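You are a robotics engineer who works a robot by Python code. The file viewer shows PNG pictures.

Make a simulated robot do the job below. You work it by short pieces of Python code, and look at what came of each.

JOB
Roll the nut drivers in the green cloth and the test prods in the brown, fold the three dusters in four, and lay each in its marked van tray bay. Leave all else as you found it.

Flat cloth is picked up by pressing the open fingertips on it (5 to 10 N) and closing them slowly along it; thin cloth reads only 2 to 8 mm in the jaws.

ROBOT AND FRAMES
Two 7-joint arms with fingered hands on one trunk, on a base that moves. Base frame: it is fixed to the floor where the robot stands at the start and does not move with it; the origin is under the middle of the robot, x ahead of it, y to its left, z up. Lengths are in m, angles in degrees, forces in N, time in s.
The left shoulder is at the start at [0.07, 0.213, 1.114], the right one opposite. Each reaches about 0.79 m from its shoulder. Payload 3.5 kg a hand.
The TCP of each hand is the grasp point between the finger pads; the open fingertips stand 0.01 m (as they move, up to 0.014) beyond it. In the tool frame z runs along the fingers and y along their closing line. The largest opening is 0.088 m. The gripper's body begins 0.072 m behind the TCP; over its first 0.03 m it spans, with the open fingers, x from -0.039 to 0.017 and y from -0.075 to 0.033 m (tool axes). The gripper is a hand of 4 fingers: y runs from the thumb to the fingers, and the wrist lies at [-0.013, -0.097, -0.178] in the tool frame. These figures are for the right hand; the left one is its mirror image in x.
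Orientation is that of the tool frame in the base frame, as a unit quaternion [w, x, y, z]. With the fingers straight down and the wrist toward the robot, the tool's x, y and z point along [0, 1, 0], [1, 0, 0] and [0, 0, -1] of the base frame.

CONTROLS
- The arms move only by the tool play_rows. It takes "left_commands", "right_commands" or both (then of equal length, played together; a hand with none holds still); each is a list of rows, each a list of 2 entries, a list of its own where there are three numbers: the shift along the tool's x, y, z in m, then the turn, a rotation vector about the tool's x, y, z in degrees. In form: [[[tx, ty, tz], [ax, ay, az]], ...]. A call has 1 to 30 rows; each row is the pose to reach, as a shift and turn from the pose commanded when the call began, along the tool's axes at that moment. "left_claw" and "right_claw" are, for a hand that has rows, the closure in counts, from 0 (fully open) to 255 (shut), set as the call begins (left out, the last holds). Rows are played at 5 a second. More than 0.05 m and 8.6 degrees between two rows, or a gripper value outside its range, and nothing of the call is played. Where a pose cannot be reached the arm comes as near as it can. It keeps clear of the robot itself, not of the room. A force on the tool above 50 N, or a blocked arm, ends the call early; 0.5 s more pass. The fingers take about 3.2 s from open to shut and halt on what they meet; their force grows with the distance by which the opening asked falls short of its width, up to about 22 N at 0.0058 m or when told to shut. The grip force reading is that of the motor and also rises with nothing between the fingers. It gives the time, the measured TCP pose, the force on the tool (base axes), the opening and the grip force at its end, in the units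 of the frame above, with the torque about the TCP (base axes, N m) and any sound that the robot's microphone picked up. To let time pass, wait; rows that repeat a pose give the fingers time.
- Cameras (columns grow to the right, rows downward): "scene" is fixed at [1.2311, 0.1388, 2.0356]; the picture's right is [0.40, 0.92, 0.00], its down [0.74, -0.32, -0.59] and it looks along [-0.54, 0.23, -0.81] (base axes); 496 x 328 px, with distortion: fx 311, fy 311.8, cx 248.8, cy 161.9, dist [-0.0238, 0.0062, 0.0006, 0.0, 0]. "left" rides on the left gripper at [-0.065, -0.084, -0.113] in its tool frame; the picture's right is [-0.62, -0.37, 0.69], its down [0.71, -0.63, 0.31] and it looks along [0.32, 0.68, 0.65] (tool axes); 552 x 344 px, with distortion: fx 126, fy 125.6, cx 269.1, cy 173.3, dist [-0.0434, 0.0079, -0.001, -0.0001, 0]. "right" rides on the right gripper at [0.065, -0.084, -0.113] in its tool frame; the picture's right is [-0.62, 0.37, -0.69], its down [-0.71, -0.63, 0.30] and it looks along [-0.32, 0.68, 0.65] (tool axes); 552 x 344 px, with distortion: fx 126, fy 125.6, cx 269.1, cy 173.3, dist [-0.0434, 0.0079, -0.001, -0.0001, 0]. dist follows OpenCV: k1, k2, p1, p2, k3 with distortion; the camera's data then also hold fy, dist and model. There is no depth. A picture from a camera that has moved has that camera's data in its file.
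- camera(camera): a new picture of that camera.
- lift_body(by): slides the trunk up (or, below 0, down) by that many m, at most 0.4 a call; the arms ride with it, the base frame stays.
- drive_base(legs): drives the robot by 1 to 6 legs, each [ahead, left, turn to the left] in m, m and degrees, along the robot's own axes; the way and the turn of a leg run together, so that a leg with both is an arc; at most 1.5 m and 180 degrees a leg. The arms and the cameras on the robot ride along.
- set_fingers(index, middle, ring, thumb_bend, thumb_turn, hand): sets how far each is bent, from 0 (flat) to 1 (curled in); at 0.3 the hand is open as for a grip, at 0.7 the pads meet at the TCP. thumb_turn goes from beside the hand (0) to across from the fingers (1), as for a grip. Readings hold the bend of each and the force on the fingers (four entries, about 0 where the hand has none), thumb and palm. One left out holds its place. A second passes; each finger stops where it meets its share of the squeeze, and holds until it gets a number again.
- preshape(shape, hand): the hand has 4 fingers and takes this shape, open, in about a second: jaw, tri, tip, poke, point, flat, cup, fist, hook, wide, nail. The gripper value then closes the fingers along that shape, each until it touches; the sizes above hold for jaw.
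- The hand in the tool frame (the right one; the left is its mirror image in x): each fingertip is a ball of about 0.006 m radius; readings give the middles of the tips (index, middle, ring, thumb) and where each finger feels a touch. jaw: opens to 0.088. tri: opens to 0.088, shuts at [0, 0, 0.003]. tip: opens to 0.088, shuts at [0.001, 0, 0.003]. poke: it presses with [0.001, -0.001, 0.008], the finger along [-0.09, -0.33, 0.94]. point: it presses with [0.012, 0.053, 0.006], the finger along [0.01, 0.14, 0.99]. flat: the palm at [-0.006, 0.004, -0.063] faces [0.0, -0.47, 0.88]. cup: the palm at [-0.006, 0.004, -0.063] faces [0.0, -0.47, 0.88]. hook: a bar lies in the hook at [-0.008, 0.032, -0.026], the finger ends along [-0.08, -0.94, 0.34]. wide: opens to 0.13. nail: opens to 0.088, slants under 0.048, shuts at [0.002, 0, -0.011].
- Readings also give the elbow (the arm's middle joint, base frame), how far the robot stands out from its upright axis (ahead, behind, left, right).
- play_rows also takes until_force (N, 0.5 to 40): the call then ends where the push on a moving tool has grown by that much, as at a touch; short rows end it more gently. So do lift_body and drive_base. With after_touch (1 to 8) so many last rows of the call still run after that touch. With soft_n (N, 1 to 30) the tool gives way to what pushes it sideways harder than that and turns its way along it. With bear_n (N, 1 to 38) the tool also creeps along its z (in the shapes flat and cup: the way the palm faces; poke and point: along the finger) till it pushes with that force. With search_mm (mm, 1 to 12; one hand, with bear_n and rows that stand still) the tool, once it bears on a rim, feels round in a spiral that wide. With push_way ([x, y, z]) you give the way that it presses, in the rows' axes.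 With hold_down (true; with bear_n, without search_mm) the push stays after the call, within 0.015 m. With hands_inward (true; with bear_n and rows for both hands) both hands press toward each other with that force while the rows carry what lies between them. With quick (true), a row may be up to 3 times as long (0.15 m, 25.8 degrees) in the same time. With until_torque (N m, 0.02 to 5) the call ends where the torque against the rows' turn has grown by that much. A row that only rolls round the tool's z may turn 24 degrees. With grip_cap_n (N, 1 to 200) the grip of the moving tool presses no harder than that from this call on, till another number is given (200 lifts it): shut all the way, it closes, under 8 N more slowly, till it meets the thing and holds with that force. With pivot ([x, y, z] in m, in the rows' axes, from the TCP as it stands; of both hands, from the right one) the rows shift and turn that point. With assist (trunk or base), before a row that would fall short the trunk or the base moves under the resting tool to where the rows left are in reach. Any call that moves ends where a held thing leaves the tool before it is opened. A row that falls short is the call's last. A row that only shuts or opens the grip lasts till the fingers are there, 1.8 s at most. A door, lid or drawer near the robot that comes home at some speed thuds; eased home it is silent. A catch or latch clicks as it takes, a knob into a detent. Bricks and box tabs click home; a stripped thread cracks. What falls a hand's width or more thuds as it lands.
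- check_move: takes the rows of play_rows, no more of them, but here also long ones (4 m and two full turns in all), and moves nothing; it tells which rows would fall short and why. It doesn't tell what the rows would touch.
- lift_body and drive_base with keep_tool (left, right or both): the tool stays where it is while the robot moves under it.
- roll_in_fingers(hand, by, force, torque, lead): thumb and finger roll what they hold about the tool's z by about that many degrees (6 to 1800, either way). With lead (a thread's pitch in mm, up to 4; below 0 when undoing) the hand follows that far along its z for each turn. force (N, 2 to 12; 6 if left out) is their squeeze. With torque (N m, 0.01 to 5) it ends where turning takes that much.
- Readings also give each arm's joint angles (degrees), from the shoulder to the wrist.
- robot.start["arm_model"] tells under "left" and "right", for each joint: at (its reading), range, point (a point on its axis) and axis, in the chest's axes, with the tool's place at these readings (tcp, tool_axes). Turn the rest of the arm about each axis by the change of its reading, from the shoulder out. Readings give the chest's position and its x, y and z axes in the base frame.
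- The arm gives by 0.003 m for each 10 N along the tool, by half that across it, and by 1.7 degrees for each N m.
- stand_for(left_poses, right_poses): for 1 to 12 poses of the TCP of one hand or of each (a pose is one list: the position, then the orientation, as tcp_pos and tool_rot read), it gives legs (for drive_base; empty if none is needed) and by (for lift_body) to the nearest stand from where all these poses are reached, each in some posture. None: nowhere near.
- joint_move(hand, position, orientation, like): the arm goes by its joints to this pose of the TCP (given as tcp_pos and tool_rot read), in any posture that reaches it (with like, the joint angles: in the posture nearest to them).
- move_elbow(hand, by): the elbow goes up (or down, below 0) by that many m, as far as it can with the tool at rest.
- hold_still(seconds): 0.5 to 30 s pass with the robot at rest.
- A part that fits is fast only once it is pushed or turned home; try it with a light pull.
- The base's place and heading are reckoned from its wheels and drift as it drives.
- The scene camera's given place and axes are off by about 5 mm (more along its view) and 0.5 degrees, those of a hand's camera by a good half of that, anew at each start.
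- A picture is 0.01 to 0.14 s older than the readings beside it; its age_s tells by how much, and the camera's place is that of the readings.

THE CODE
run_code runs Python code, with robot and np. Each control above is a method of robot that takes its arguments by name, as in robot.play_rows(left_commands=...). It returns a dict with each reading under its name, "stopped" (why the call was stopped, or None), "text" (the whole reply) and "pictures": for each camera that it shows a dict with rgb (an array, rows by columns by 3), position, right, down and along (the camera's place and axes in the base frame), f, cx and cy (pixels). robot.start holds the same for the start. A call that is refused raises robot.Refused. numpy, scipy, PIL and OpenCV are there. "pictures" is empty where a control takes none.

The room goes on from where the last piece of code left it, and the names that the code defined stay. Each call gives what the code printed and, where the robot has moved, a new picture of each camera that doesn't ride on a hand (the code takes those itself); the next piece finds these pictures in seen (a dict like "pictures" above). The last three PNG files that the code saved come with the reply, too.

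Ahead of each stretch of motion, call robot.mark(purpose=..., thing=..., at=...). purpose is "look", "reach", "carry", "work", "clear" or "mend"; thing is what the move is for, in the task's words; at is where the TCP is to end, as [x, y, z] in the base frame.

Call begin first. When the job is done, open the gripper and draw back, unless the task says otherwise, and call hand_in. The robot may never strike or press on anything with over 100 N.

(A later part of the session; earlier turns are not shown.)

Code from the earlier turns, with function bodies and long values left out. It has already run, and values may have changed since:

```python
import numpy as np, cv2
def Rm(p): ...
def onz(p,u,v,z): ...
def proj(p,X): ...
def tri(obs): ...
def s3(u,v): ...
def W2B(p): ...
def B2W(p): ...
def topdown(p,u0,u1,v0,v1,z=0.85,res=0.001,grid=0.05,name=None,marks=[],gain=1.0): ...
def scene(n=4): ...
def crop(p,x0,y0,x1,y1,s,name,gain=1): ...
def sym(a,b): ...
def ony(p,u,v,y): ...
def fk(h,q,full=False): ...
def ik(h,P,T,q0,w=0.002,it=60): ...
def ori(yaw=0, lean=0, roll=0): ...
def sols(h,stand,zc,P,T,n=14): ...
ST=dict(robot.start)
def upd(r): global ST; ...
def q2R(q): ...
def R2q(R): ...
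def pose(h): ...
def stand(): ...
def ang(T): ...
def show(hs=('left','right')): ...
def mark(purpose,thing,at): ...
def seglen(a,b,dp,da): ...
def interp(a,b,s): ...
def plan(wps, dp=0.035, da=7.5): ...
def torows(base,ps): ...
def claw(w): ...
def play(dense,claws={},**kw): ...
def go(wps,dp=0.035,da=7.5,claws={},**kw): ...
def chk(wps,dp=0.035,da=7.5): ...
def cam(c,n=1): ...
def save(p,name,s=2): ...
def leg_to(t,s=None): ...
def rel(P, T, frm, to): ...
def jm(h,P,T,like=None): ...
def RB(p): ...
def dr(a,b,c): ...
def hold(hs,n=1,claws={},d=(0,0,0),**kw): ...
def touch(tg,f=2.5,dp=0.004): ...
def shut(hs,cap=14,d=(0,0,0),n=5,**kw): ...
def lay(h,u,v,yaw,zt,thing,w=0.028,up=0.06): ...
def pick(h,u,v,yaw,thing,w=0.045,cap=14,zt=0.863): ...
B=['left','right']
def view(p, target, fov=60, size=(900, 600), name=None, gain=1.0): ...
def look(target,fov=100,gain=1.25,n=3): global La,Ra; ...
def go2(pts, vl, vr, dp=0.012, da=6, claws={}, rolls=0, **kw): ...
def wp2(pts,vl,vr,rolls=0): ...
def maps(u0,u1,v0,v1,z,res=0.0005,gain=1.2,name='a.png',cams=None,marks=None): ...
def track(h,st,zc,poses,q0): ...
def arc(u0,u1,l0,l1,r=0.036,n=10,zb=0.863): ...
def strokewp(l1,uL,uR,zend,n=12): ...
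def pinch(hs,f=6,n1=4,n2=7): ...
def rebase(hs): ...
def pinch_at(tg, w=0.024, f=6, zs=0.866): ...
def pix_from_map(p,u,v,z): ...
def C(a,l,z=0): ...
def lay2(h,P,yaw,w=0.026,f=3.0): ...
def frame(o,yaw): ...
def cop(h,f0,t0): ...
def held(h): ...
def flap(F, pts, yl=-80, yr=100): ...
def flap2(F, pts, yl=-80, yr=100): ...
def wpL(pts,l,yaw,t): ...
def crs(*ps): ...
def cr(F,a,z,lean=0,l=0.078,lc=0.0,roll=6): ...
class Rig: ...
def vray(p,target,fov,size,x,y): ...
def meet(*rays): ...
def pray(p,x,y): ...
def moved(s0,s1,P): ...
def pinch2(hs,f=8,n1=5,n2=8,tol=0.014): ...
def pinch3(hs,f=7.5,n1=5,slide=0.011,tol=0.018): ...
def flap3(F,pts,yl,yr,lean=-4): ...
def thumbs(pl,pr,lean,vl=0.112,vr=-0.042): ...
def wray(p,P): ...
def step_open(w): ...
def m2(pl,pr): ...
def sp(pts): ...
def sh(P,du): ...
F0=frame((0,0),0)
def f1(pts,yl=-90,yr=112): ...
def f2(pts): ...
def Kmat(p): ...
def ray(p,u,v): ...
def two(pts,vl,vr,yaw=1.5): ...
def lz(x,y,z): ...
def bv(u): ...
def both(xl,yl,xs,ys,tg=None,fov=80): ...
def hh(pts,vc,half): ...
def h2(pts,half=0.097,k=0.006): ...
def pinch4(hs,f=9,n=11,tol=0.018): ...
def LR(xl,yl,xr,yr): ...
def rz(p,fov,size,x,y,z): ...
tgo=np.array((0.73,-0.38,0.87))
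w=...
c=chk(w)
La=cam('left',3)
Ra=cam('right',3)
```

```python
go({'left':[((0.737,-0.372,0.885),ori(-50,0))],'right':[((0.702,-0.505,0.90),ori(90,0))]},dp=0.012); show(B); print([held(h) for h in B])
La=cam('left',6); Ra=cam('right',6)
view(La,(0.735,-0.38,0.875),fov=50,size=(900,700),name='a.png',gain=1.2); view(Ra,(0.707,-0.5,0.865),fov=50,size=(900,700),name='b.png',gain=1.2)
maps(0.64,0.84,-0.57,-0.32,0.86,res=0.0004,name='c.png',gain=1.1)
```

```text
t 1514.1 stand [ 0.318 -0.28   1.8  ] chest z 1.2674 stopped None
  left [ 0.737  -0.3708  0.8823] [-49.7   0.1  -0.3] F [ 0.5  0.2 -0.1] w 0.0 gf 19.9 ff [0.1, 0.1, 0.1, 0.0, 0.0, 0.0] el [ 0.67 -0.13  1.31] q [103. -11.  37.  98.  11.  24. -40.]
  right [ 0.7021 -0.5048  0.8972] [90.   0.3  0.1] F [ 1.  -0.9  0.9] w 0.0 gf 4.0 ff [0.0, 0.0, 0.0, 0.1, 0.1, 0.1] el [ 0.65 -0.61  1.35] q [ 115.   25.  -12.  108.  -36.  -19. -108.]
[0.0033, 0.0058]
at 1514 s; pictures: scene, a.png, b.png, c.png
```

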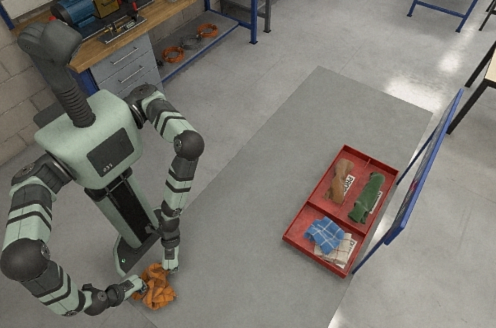

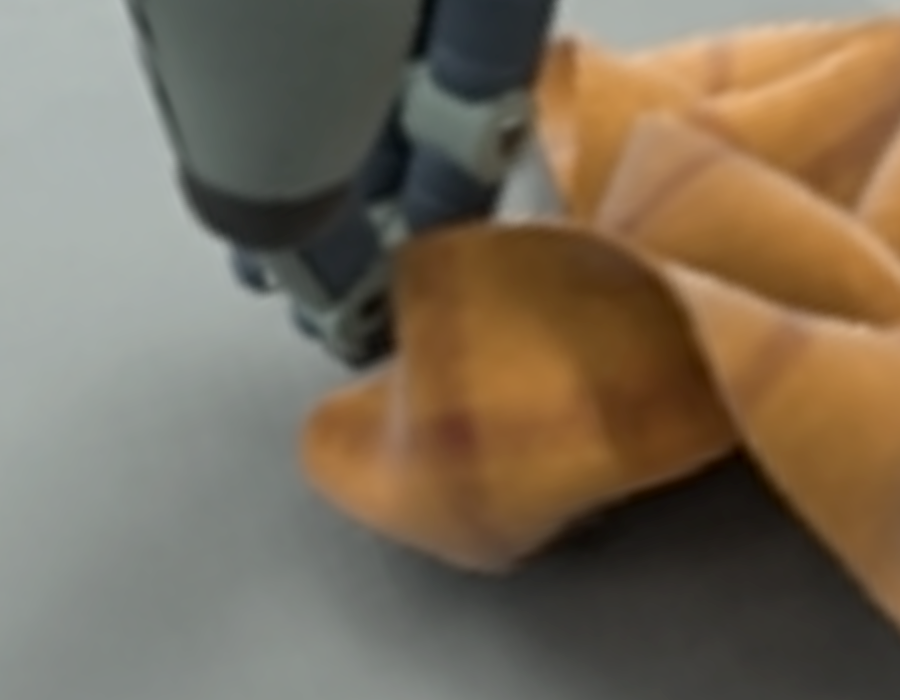

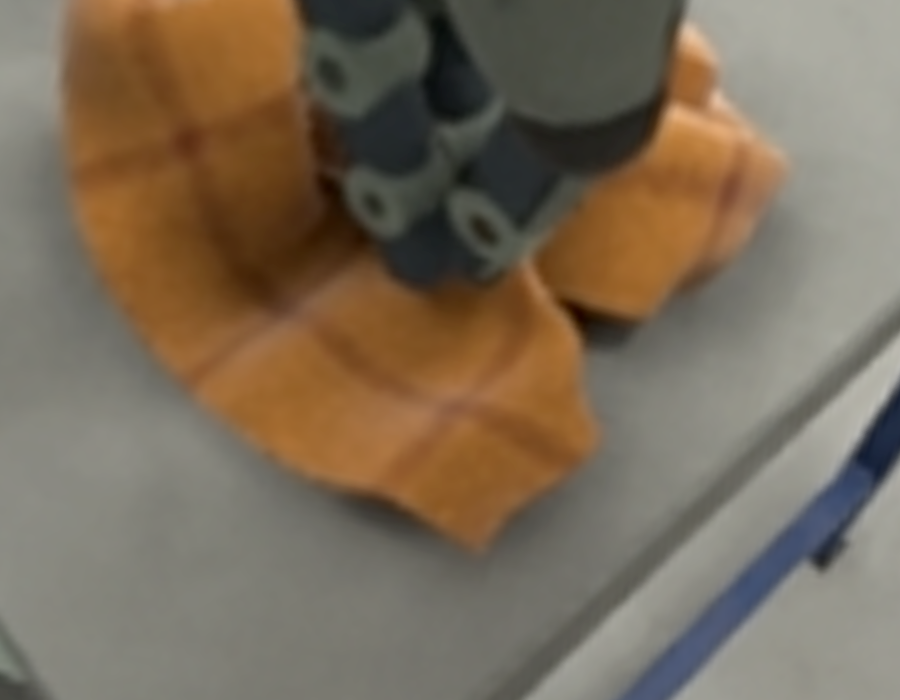

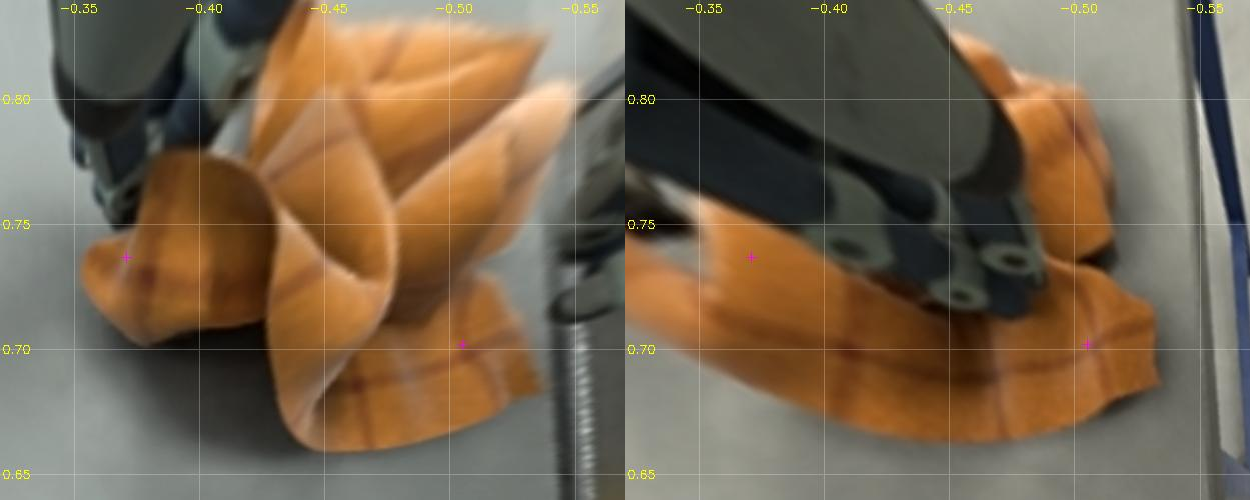

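```python
mark('mend','orange duster',(0.691,-0.501,0.864))
w={'right':[((0.693,-0.502,0.89),ori(95,-0.3)),((0.691,-0.501,0.866),ori(95,-0.3))]}
c=chk(w); print(c[:100])
hold(['right'],3,claws={'right':claw(0.035)})
go(w,dp=0.012); show(['right']); print(ST['right_fingertips'])
Ra=cam('right',3); view(Ra,(0.69,-0.5,0.86),fov=45,size=(900,700),name='a.png',gain=1.2)
g=pinch3(['right'],f=8.5,slide=0); show(B)
Ra=cam('right',3); view(Ra,(0.69,-0.5,0.86),fov=45,size=(900,700),name='b.png',gain=1.2)
```

```text
every row is in reach
right fingertips at the last pose, as now bent (base frame): [[0.843, -0.071, 
t 1517.3 stand [ 0.318 -0.28   1.8  ] chest z 1.2674 stopped None
  right [ 0.6915 -0.5009  0.8659] [94.8 -0.6  0. ] F [ 0.7 -0.9  0.9] w 0.0347 gf 0.1 ff [0.0, 0.0, 0.0, 0.0, 0.0, 0.0] el [ 0.66 -0.61  1.32] q [ 108.   24.  -11.  104.  -37.  -19. -112.]
[[0.0056, 0.0235, 0.0035], [-0.0098, 0.0229, 0.0035], [-0.023, 0.0226, -0.0002], [0.0001, -0.0234, 0.0017]]
cop {'right': (array([ 0.1, -0.6, -8.4]), array([ 0.0015, -0.0218]))}
cop {'right': (array([-0.2,  0.1, -6.4]), array([0.0009, 0.0176]))}
gap {'right': 0.0086}
t 1523.8 stand [ 0.318 -0.28   1.8  ] chest z 1.2672 stopped None
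  left [ 0.7367 -0.3707  0.8824] [-49.7   0.1  -0.3] F [ 0.3  0.1 -0.1] w 0.0 gf 19.7 ff [0.0, 0.1, 0.1, 0.0, 0.0, 0.1] el [ 0.67 -0.13  1.31] q [103. -11.  37.  98.  11.  24. -40.]
  right [ 0.6907 -0.5009  0.8626] [94.9  0.6 -0. ] F [ 0.3 -1.1  8.2] w 0.0 gf 20.3 ff [0.0, 0.0, 0.0, 0.1, 0.1, 0.0] el [ 0.66 -0.6   1.32] q [ 108.   24.  -11.  104.  -36.  -18. -112.]
at 1525 s; pictures: scene, a.png, b.png
```

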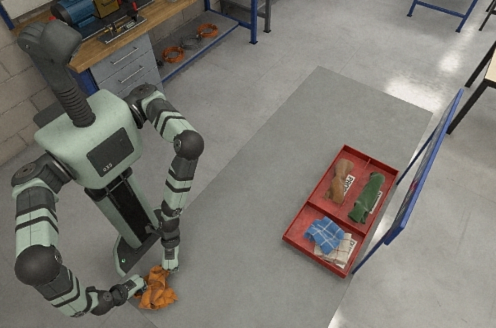

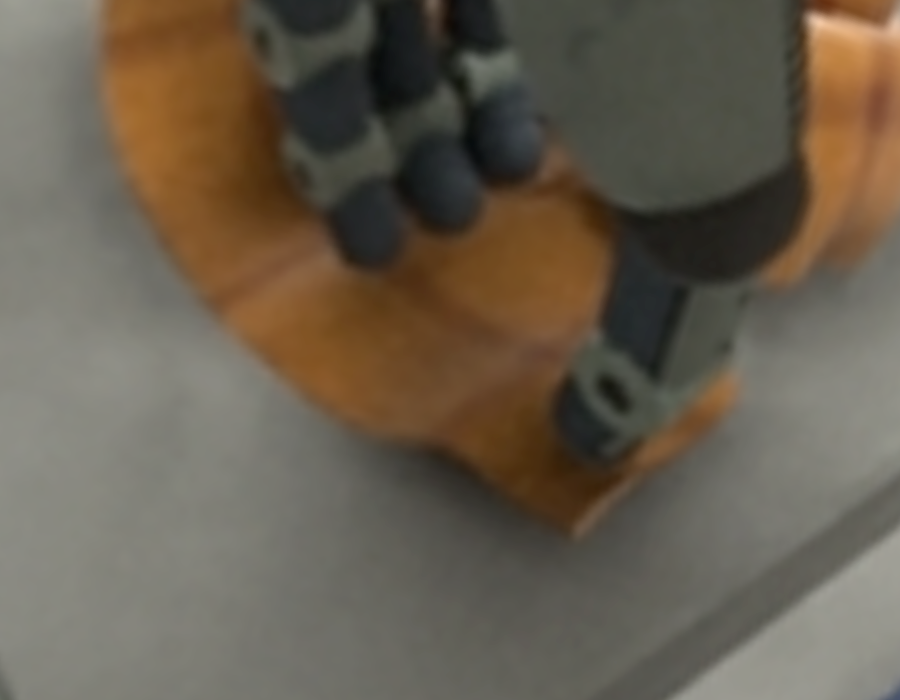

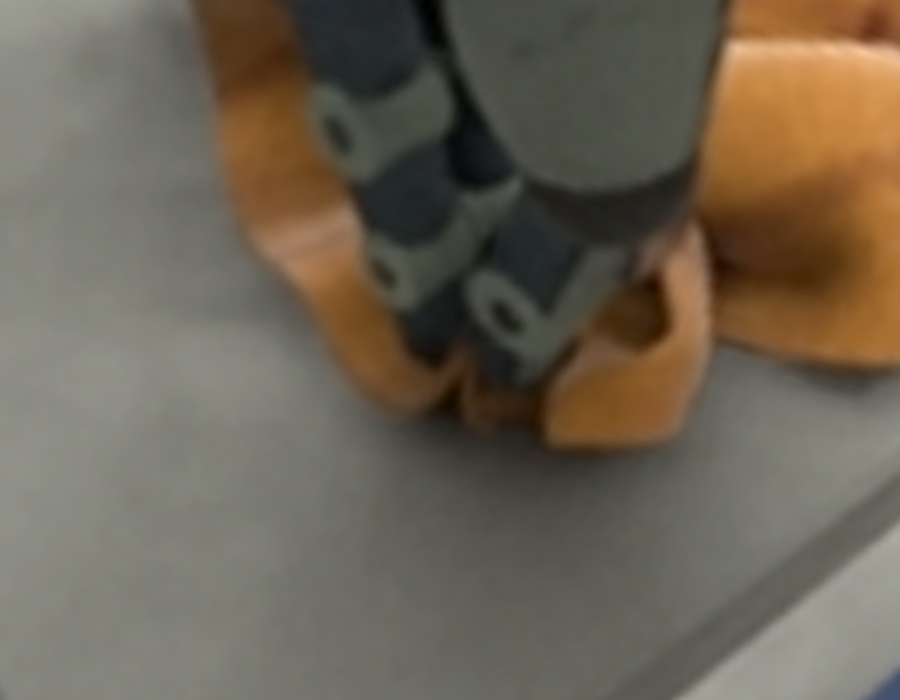

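```python
mark('work','orange duster',(0.73,-0.30,1.135))
w={'left':[((0.735,-0.345,0.905),ori(-55,0)),((0.73,-0.285,0.98),ori(-68,0)),((0.728,-0.235,1.07),F0.tilt(ori(-72,0),-5)),((0.728,-0.205,1.135),F0.tilt(ori(-72,0),-8))],
   'right':[((0.695,-0.498,0.895),ori(93,0)),((0.71,-0.465,0.975),ori(87,0)),((0.725,-0.425,1.068),F0.tilt(ori(82,0),-5)),((0.732,-0.397,1.135),F0.tilt(ori(79,0),-8))]}
c=chk(w); print(c[:300])
if c.startswith('every'):
    go({h:w[h][:1] for h in B},dp=0.014); print([held(h) for h in B],[ST[h+'_grip_force'] if h+'_grip_force' in ST else None for h in B])
    show(B)
    go({h:w[h][1:] for h in B},dp=0.016); show(B); print([held(h) for h in B])
La=cam('left',4); Ra=cam('right',4); Sa=cam('scene',6)
tg=np.array((0.74,-0.30,1.0))
view(La,tg,fov=90,name='a.png',gain=1.2); view(Ra,tg,fov=90,name='b.png',gain=1.2); crop(Sa,120,190,230,300,7,'c.png',1.2)
```

```text
every row is in reach
left fingertips at the last pose, as now bent (base frame): [[0.722, 0.199, 1.131], [0.731, 0.212, 1.133], [0.74, 0.221, 1.136], [0.726, 0.206, 1.132]]
right fingertips at the last pose, as now bent (base frame): [[0.827, 0.043, 1.128], [0.843, 0.046, 1.13], [0.854, 0.047, 1.13
[0.0033, 0.0079] [20.0, 19.7]
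t 1526.2 stand [ 0.318 -0.28   1.8  ] chest z 1.2671 stopped None
  left [ 0.7348 -0.3452  0.9046] [-55.   -0.1   0.2] F [0.4 0.3 0.1] w 0.0 gf 20.0 ff [0.0, 0.0, 0.0, 0.0, 0.0, 0.0] el [ 0.66 -0.1   1.33] q [108.  -6.  35. 104.   6.  22. -46.]
  right [ 0.6948 -0.4984  0.8924] [93.1 -0.1  0.1] F [ 0.7 -0.6  0.8] w 0.0 gf 19.7 ff [0.1, 0.0, 0.1, 0.1, 0.0, 0.0] el [ 0.65 -0.6   1.35] q [ 114.   24.  -12.  108.  -36.  -19. -110.]
t 1531.2 stand [ 0.318 -0.28   1.8  ] chest z 1.267 stopped None
  left [ 0.7268 -0.2034  1.1349] [-72.1  -2.5   7.3] F [ 0.4 -0.5 -0.3] w 0.0 gf 19.7 ff [0.0, 0.0, 0.0, 0.1, 0.1, 0.0] el [0.52 0.05 1.5 ] q [153.  24.  25. 128.  -2. -10. -68.]
  right [ 0.7319 -0.3957  1.1353] [79.  -1.5 -7.8] F [ 0.1 -0.4  0.9] w 0.0 gf 19.9 ff [0.0, 0.0, 0.1, 0.0, 0.1, 0.0] el [ 0.52 -0.54  1.53] q [161.  11.  -5. 128. -31. -18. -76.]
[0.0009, 0.0073]
at 1533 s; pictures: scene, a.png, b.png, c.png
```

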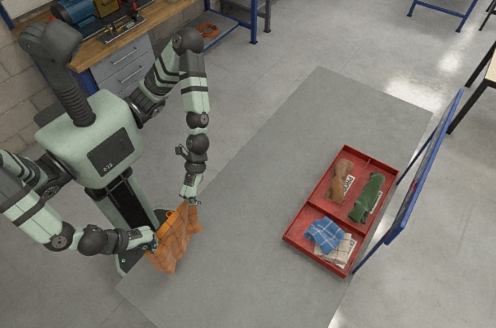

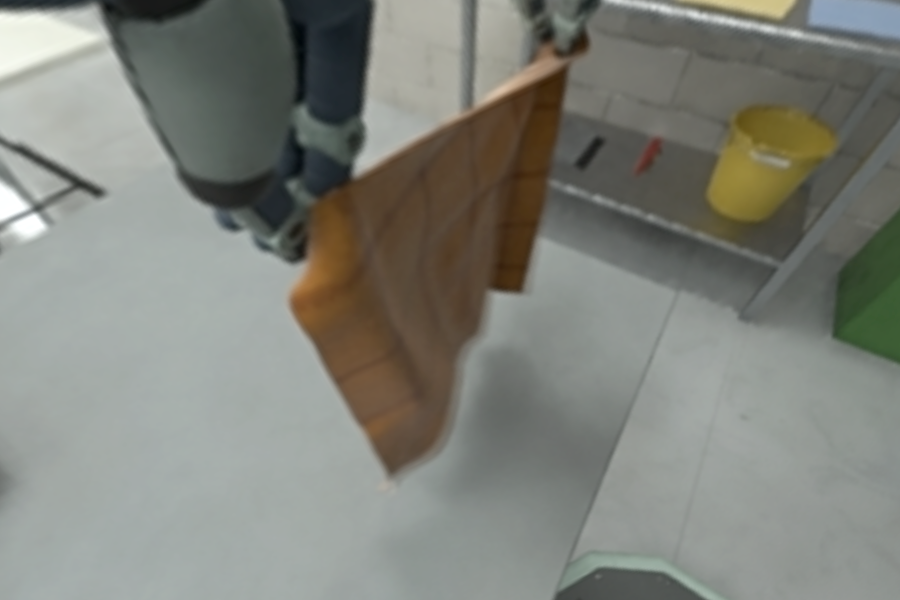

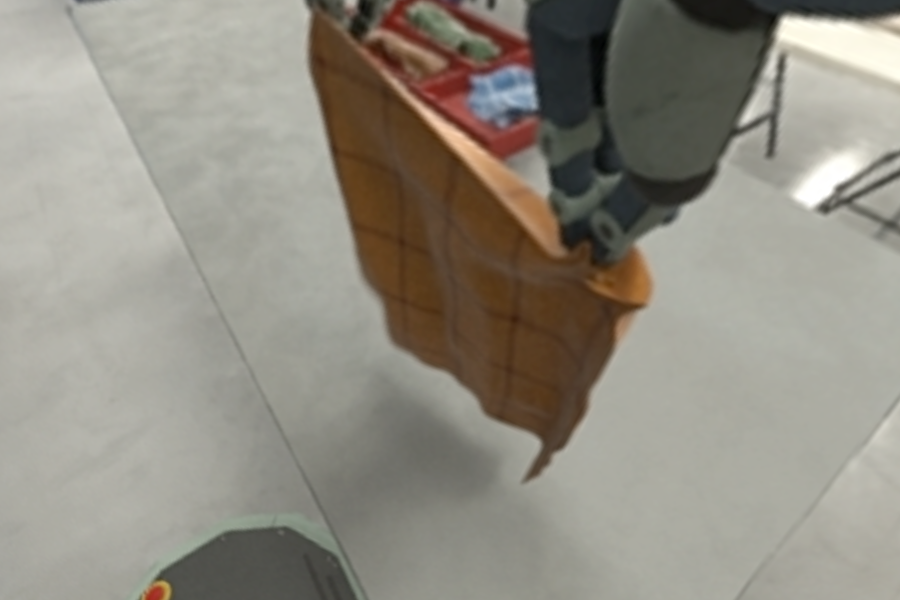

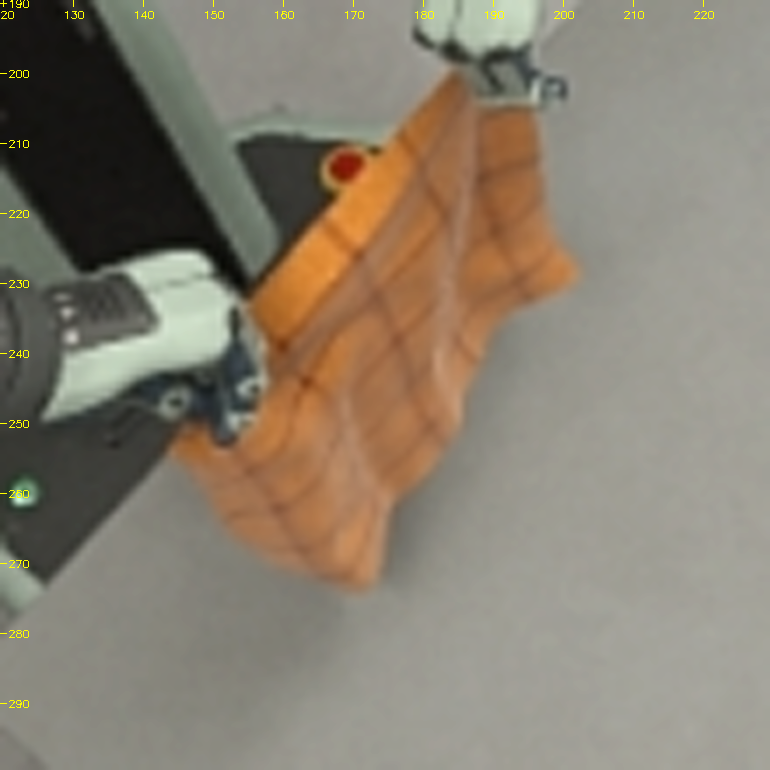

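```python
mark('work','orange duster',(0.945,-0.285,0.875))
def h3(pts,half=0.093):
    return {'left':[((u-0.003,vc+half,z),F0.tilt(ori(-y+6,0),l)) for u,vc,z,y,l in pts],'right':[((u+0.003,vc-half,z+0.001),F0.tilt(ori(y+2,0),l)) for u,vc,z,y,l in pts]}
pts=[(0.70,-0.29,1.115,78,-3),(0.69,-0.285,1.088,78,0),(0.712,-0.285,1.065,78,0),(0.775,-0.285,1.02,75,0),(0.85,-0.285,0.96,66,0),(0.91,-0.285,0.91,55,0),(0.948,-0.285,0.876,48,0)]
w=h3(pts); c=chk(w); print(c[:400])
```

```text
every row is in reach
left fingertips at the last pose, as now bent (base frame): [[0.908, 0.322, 0.874], [0.909, 0.338, 0.874], [0.912, 0.35, 0.876], [0.908, 0.33, 0.875]]
right fingertips at the last pose, as now bent (base frame): [[1.006, 0.174, 0.872], [1.022, 0.169, 0.872], [1.033, 0.165, 0.876], [1.012, 0.165, 0.874]]
at 1533 s; pictures: scene
```

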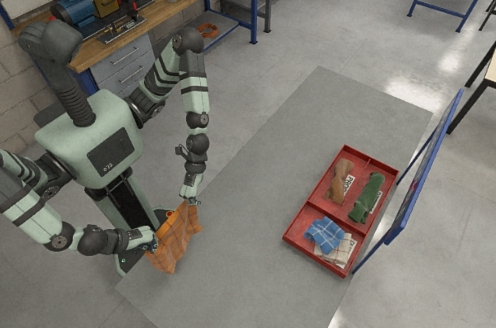

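```python
go(w,dp=0.015); show(B); print([held(h) for h in B])
La=cam('left',4); Ra=cam('right',4); Sa=cam('scene',8)
maps(0.76,1.02,-0.45,-0.12,0.857,res=0.0005,name='a.png',gain=1.1)
topdown(Sa,0.6,0.98,-0.52,-0.12,z=0.857,res=0.0005,name='b.png',gain=1.1)
```

```text
t 1540.4 stand [ 0.318 -0.28   1.8  ] chest z 1.2669 stopped None
  left [ 0.9441 -0.1924  0.8765] [-41.9   0.1   0.1] F [ 0.8  0.1 -0.3] w 0.0 gf 20.3 ff [0.1, 0.1, 0.0, 0.1, 0.0, 0.1] el [ 0.67 -0.04  1.26] q [ 93.   6.  28.  58.  -2. -11. -54.]
  right [ 0.9507 -0.3788  0.8776] [50.1 -0.1  0. ] F [ 0.8 -0.5  0.4] w 0.0 gf 20.1 ff [0.1, 0.0, 0.0, 0.1, 0.0, 0.0] el [ 0.69 -0.51  1.26] q [ 94.   8.  11.  57. -19. -15. -48.]
[0.0009, 0.0068]
at 1540 s; pictures: scene, a.png, b.png
```

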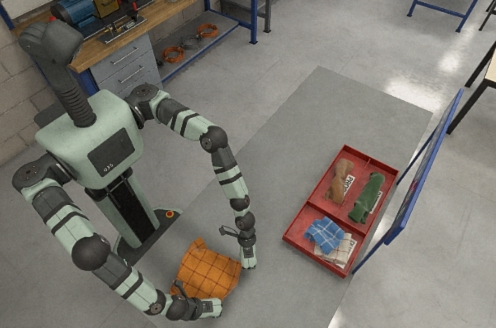

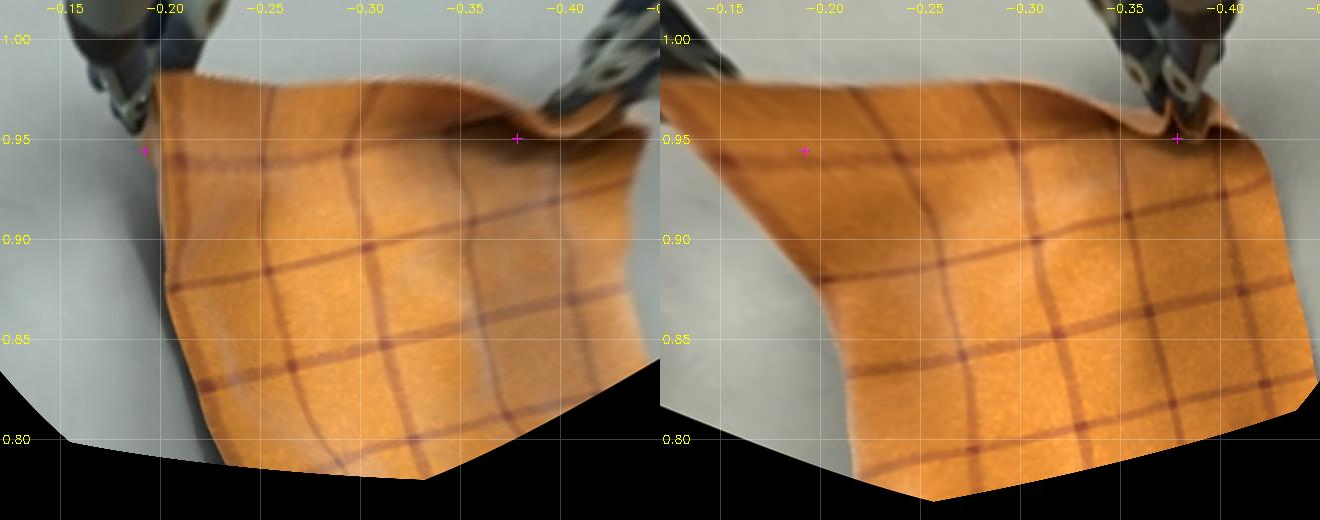

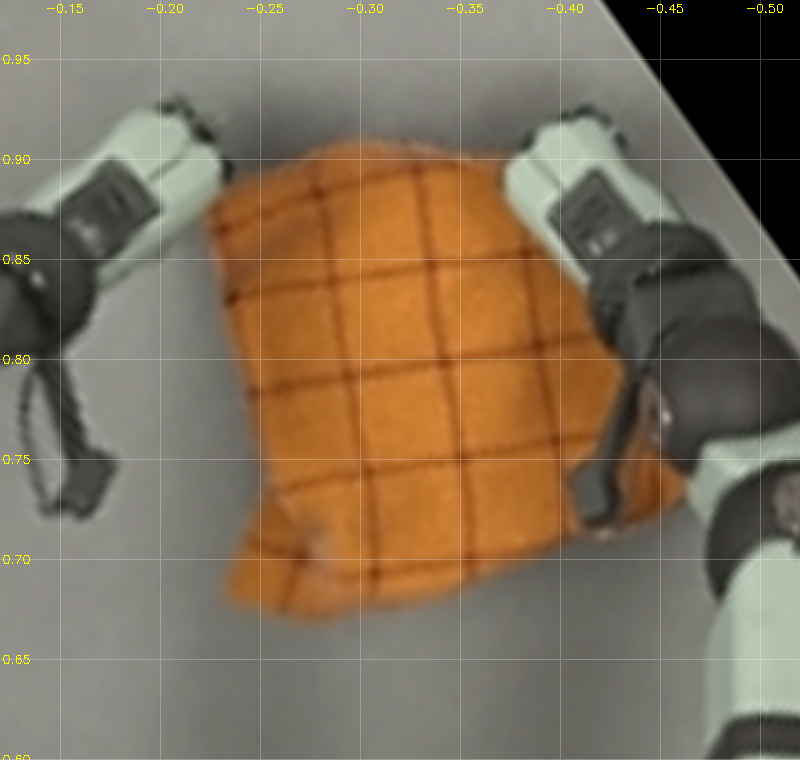

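```python
w=h3([(0.965,-0.31,0.874,44,-3),(0.99,-0.345,0.872,40,-8)])
c=chk(w); print(c[:300])
if c.startswith('every'): go(w,dp=0.011); show(B); print([held(h) for h in B])
La=cam('left',4); Ra=cam('right',4); Sa=cam('scene',8)
maps(0.78,1.06,-0.51,-0.18,0.857,res=0.0005,name='a.png',gain=1.1)
topdown(Sa,0.62,1.0,-0.57,-0.17,z=0.857,res=0.0005,name='b.png',gain=1.1)
```

```text
every row is in reach
left fingertips at the last pose, as now bent (base frame): [[0.974, 0.292, 0.868], [0.972, 0.308, 0.869], [0.974, 0.321, 0.872], [0.973, 0.3, 0.87]]
right fingertips at the last pose, as now bent (base frame): [[1.073, 0.147, 0.869], [1.087, 0.14, 0.871], [1.098, 0.134, 0.875]
t 1542.9 stand [ 0.318 -0.28   1.8  ] chest z 1.2669 stopped None
  left [ 0.9874 -0.2525  0.8713] [-34.1  -6.6   4.3] F [ 0.6  0.2 -0.1] w 0.0 gf 20.1 ff [0.0, 0.0, 0.1, 0.0, 0.0, 0.1] el [ 0.67 -0.09  1.22] q [ 85.  -5.  30.  43.   4.  -4. -48.]
  right [ 0.9937 -0.4372  0.8732] [42.3 -5.9 -5.4] F [ 0.4 -0.6  0.9] w 0.0 gf 19.9 ff [0.1, 0.0, 0.0, 0.0, 0.0, 0.1] el [ 0.68 -0.54  1.24] q [ 90.  12.  11.  49. -20.  -9. -48.]
[0.0005, 0.0068]
at 1543 s; pictures: scene, a.png, b.png
```

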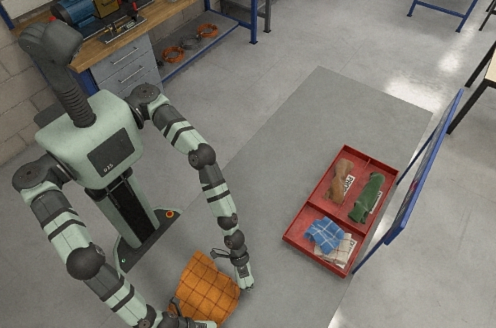

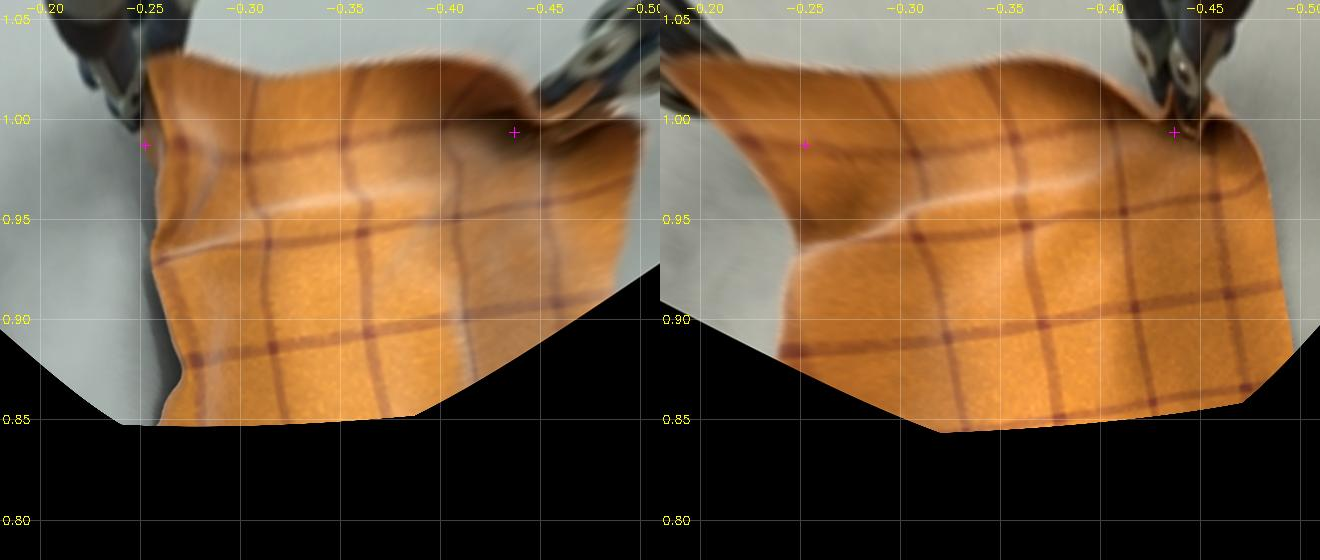

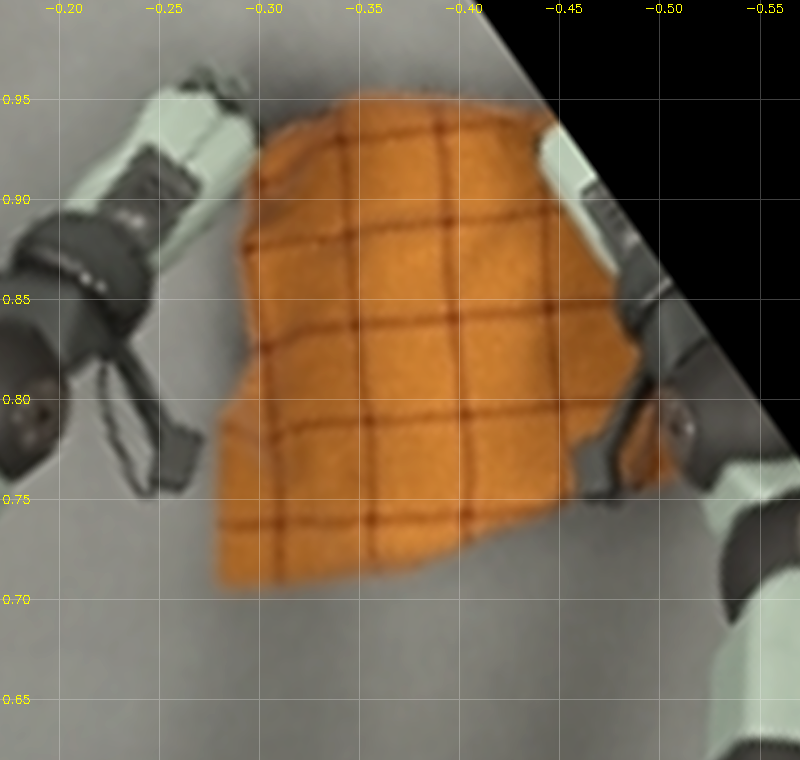

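```python
mark('reach','orange duster',(0.89,-0.365,0.866))
hold(B,4,claws={h:claw(0.034) for h in B})
w={'left':[((0.99,-0.245,0.90),F0.tilt(ori(-34,0),-8)),((0.96,-0.25,0.935),ori(-18,0)),((0.885,-0.262,0.925),ori(3,0))],'right':[((0.995,-0.44,0.90),F0.tilt(ori(42,0),-8)),((0.97,-0.45,0.935),ori(25,0)),((0.905,-0.465,0.925),ori(7,0))]}
c=chk(w); print(c[:100])
if c.startswith('every'): go(w,dp=0.02); show(B)
La=cam('left',6); Ra=cam('right',6); Sa=cam('scene',8)
maps(0.74,1.06,-0.53,-0.2,0.857,res=0.0005,name='a.png',gain=1.1)
topdown(Sa,0.62,1.0,-0.57,-0.17,z=0.857,res=0.0005,name='b.png',gain=1.1)
view(Ra,(0.9,-0.28,0.865),fov=70,name='c.png',gain=1.1)
```

```text
every row is in reach
left fingertips at the last pose, as now bent (base frame): [[0.914, 0.246, 0.
t 1547.2 stand [ 0.318 -0.28   1.8  ] chest z 1.267 stopped None
  left [ 0.8853 -0.261   0.925 ] [ 2.9 -0.3  0.2] F [ 0.4  0.  -0.1] w 0.0347 gf 0.0 ff [0.0, 0.0, 0.0, 0.0, 0.0, 0.0] el [ 0.67 -0.1   1.3 ] q [101.  -4.  47.  80.  46.  19.  -3.]
  right [ 0.9049 -0.4652  0.9255] [ 6.9 -0.3  0.2] F [ 0.4 -0.6  0.5] w 0.0337 gf 0.0 ff [0.0, 0.0, 0.1, 0.1, 0.0, 0.1] el [ 0.67 -0.55  1.36] q [114.  16.  15.  94.   8.  16. -20.]
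at 1547 s; pictures: scene, a.png, b.png, c.png
```

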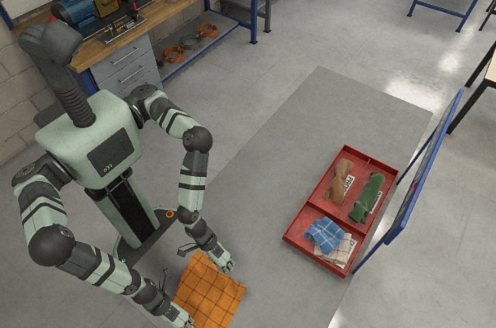

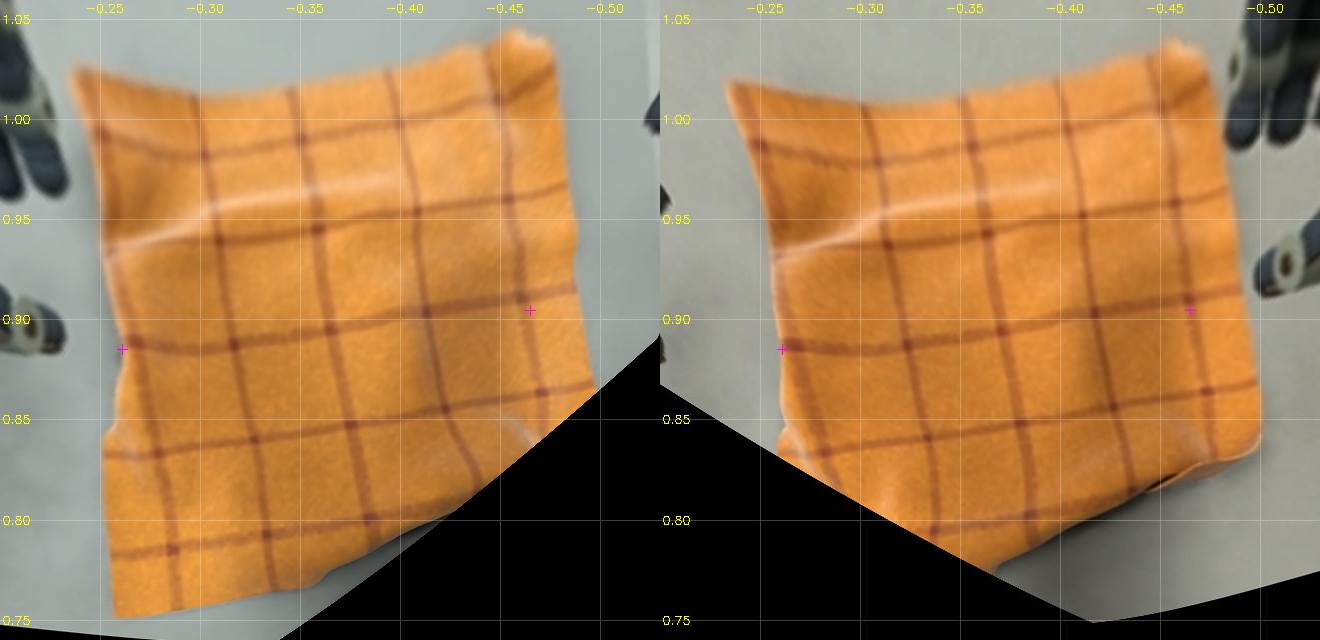

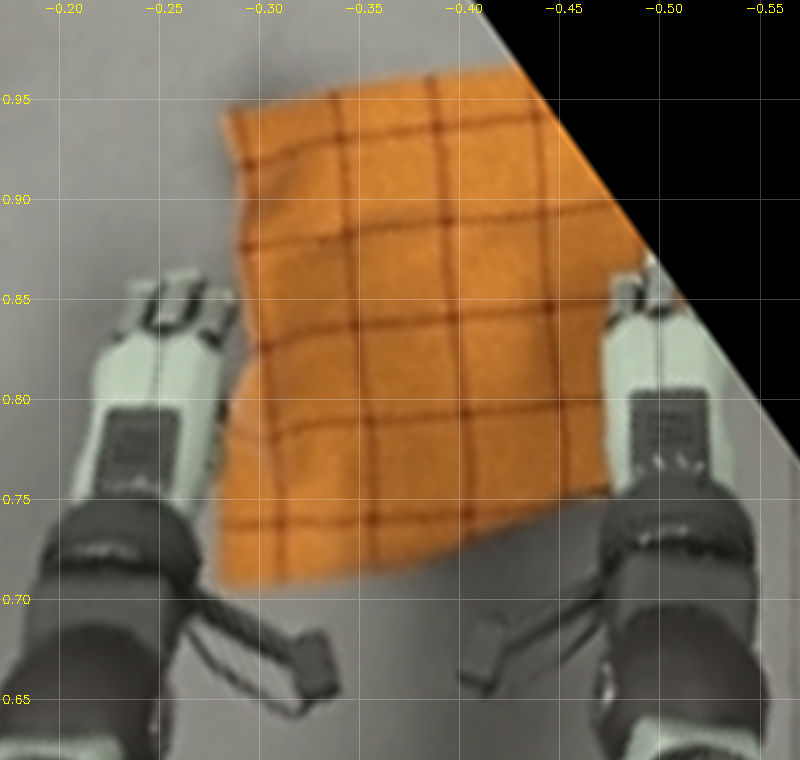

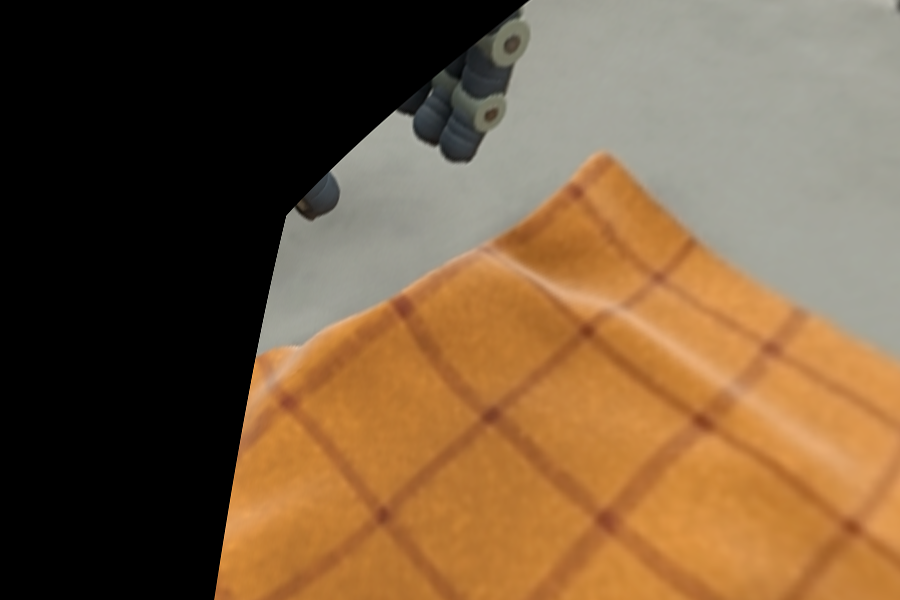

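```python
import time, inspect
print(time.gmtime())
show(B)
La=cam('left',3); Ra=cam('right',3); Sa=cam('scene',3)
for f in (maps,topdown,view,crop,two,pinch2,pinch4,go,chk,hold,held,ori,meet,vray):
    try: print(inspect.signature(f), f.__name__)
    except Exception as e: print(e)
maps(0.68,1.10,-0.58,-0.16,0.86,0.0007,'m',1.0)
```

```text
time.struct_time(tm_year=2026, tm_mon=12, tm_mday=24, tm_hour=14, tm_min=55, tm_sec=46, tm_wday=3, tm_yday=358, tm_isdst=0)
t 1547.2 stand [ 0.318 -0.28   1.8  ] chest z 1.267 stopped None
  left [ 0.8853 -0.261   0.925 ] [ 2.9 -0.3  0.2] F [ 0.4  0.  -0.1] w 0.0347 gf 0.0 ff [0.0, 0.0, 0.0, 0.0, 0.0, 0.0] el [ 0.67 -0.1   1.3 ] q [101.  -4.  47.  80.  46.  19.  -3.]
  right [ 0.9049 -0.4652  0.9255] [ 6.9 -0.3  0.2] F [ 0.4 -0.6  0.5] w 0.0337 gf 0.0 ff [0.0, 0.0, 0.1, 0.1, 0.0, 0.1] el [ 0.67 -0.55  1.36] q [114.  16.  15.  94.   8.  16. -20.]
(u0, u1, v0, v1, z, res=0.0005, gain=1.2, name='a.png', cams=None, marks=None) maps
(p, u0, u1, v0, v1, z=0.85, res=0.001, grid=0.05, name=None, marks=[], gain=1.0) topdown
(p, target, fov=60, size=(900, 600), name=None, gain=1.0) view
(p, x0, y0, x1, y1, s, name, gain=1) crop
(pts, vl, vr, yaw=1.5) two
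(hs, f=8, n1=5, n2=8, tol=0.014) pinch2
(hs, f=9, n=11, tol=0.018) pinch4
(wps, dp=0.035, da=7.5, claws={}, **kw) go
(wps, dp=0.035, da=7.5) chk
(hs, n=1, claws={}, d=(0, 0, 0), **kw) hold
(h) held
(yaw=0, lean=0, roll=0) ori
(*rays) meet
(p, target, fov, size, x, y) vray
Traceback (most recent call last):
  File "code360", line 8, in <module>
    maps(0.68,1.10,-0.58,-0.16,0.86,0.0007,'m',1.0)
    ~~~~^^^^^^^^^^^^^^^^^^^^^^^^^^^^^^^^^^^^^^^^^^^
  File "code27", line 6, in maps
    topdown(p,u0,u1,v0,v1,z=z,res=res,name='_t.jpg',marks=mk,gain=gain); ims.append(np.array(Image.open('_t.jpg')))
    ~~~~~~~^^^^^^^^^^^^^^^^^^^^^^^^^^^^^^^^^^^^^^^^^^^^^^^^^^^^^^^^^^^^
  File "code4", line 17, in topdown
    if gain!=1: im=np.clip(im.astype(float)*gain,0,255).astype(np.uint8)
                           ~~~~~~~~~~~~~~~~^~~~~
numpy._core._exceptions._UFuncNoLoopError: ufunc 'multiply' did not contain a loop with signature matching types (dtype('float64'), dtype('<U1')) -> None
at 1547 s; pictures: none, as the robot has not moved
```

```python
maps(0.68,1.10,-0.58,-0.16,0.86,res=0.0006,gain=1.2,name='a.png')
view(La,(0.89,-0.29,0.86),fov=80,size=(1000,700),name='b.png',gain=1.2)
topdown(Sa,0.55,1.35,-0.75,0.35,z=0.86,res=0.001,name='c.png',gain=1.0)
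```

```text
at 1547 s; pictures: a.png, b.png, c.png
```

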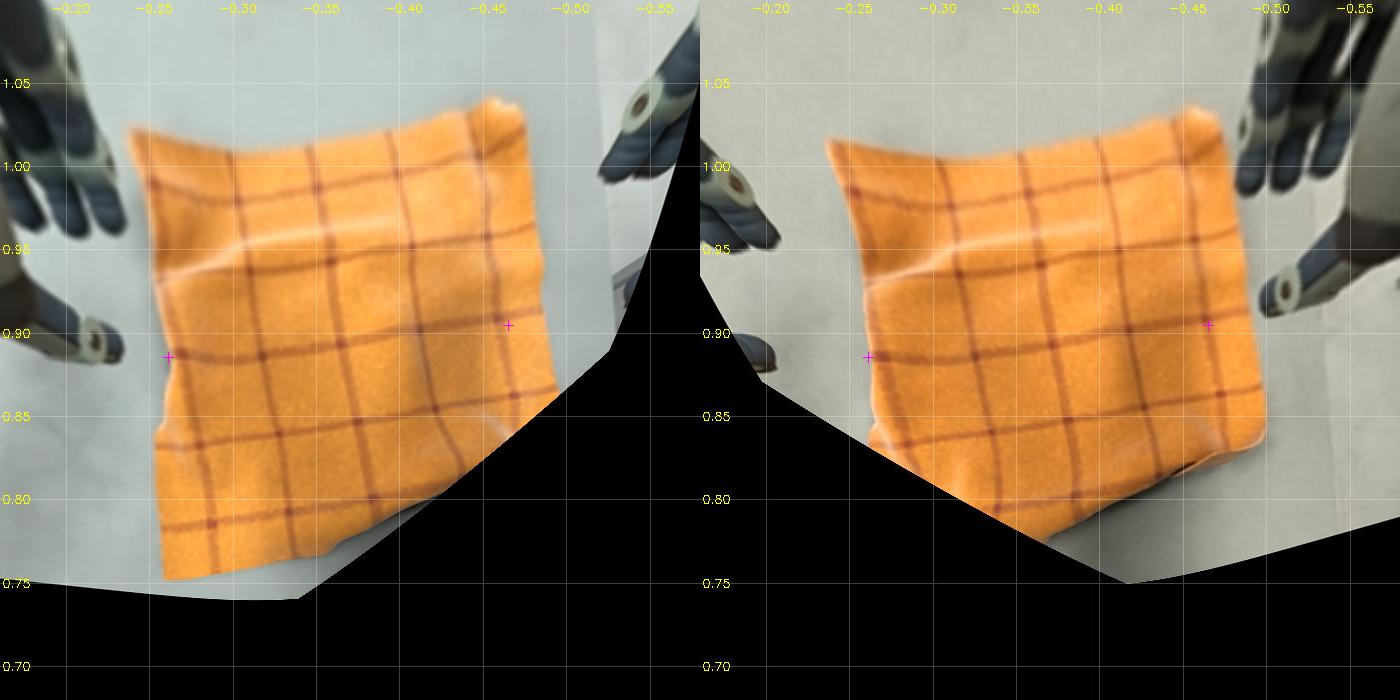

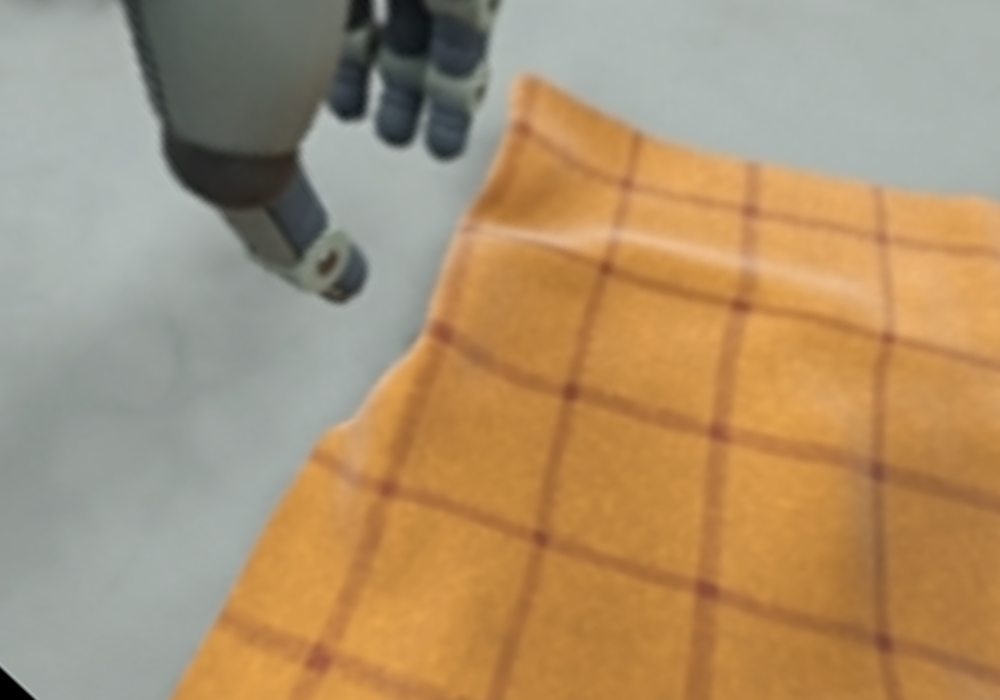

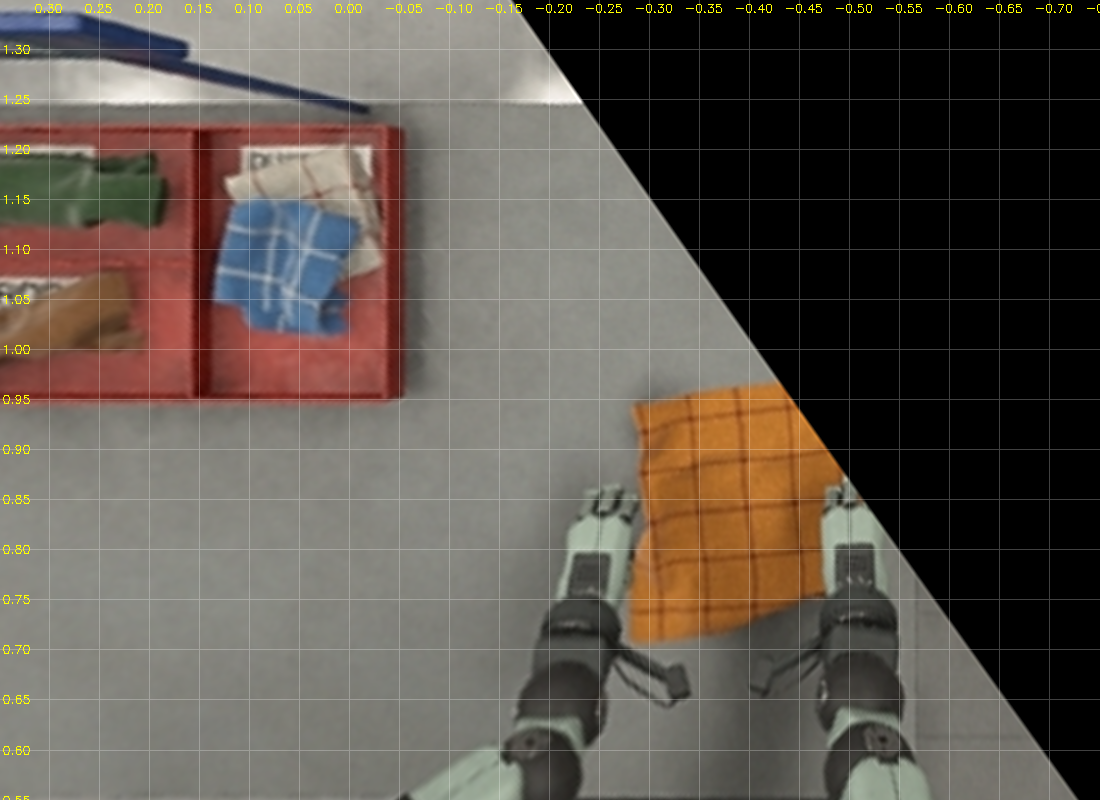

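```python
PL=np.array([0.883,-0.315,0.866]); PR=np.array([0.906,-0.467,0.866])
wp={'left':[(PL+[0,0.012,0.03],ori(1)),(PL,ori(0))],'right':[(PR+[0,0,0.03],ori(14)),(PR,ori(17))]}
c=chk(wp); print(c)
if c.startswith('every'):
    mark('reach','orange duster',PL)
    go(wp,claws={'left':claw(0.034),'right':claw(0.034)})
    show(B)
```

```text
every row is in reach
left fingertips at the last pose, as now bent (base frame): [[0.94, 0.197, 0.863], [0.932, 0.209, 0.863], [0.925, 0.221, 0.866], [0.897, 0.177, 0.864]]
right fingertips at the last pose, as now bent (base frame): [[1.028, 0.092, 0.862], [1.039, 0.083, 0.862], [1.05, 0.074, 0.865], [1.001, 0.054, 0.862]]
t 1549.0 stand [ 0.318 -0.28   1.8  ] chest z 1.267 stopped None
  left [ 0.8824 -0.3153  0.8664] [0.1 0.5 0.1] F [ 0.5 -0.1  0. ] w 0.0347 gf 0.0 ff [0.1, 0.1, 0.0, 0.0, 0.0, 0.1] el [ 0.66 -0.15  1.25] q [ 90. -15.  43.  63.  43.  17.  -6.]
  right [ 0.9065 -0.467   0.8648] [16.9  0.2  0.2] F [ 0.5 -0.5  1. ] w 0.0337 gf 0.0 ff [0.0, 0.0, 0.0, 0.0, 0.0, 0.0] el [ 0.68 -0.55  1.3 ] q [103.  16.  12.  84.  -4.  13. -32.]
at 1549 s; pictures: scene
```

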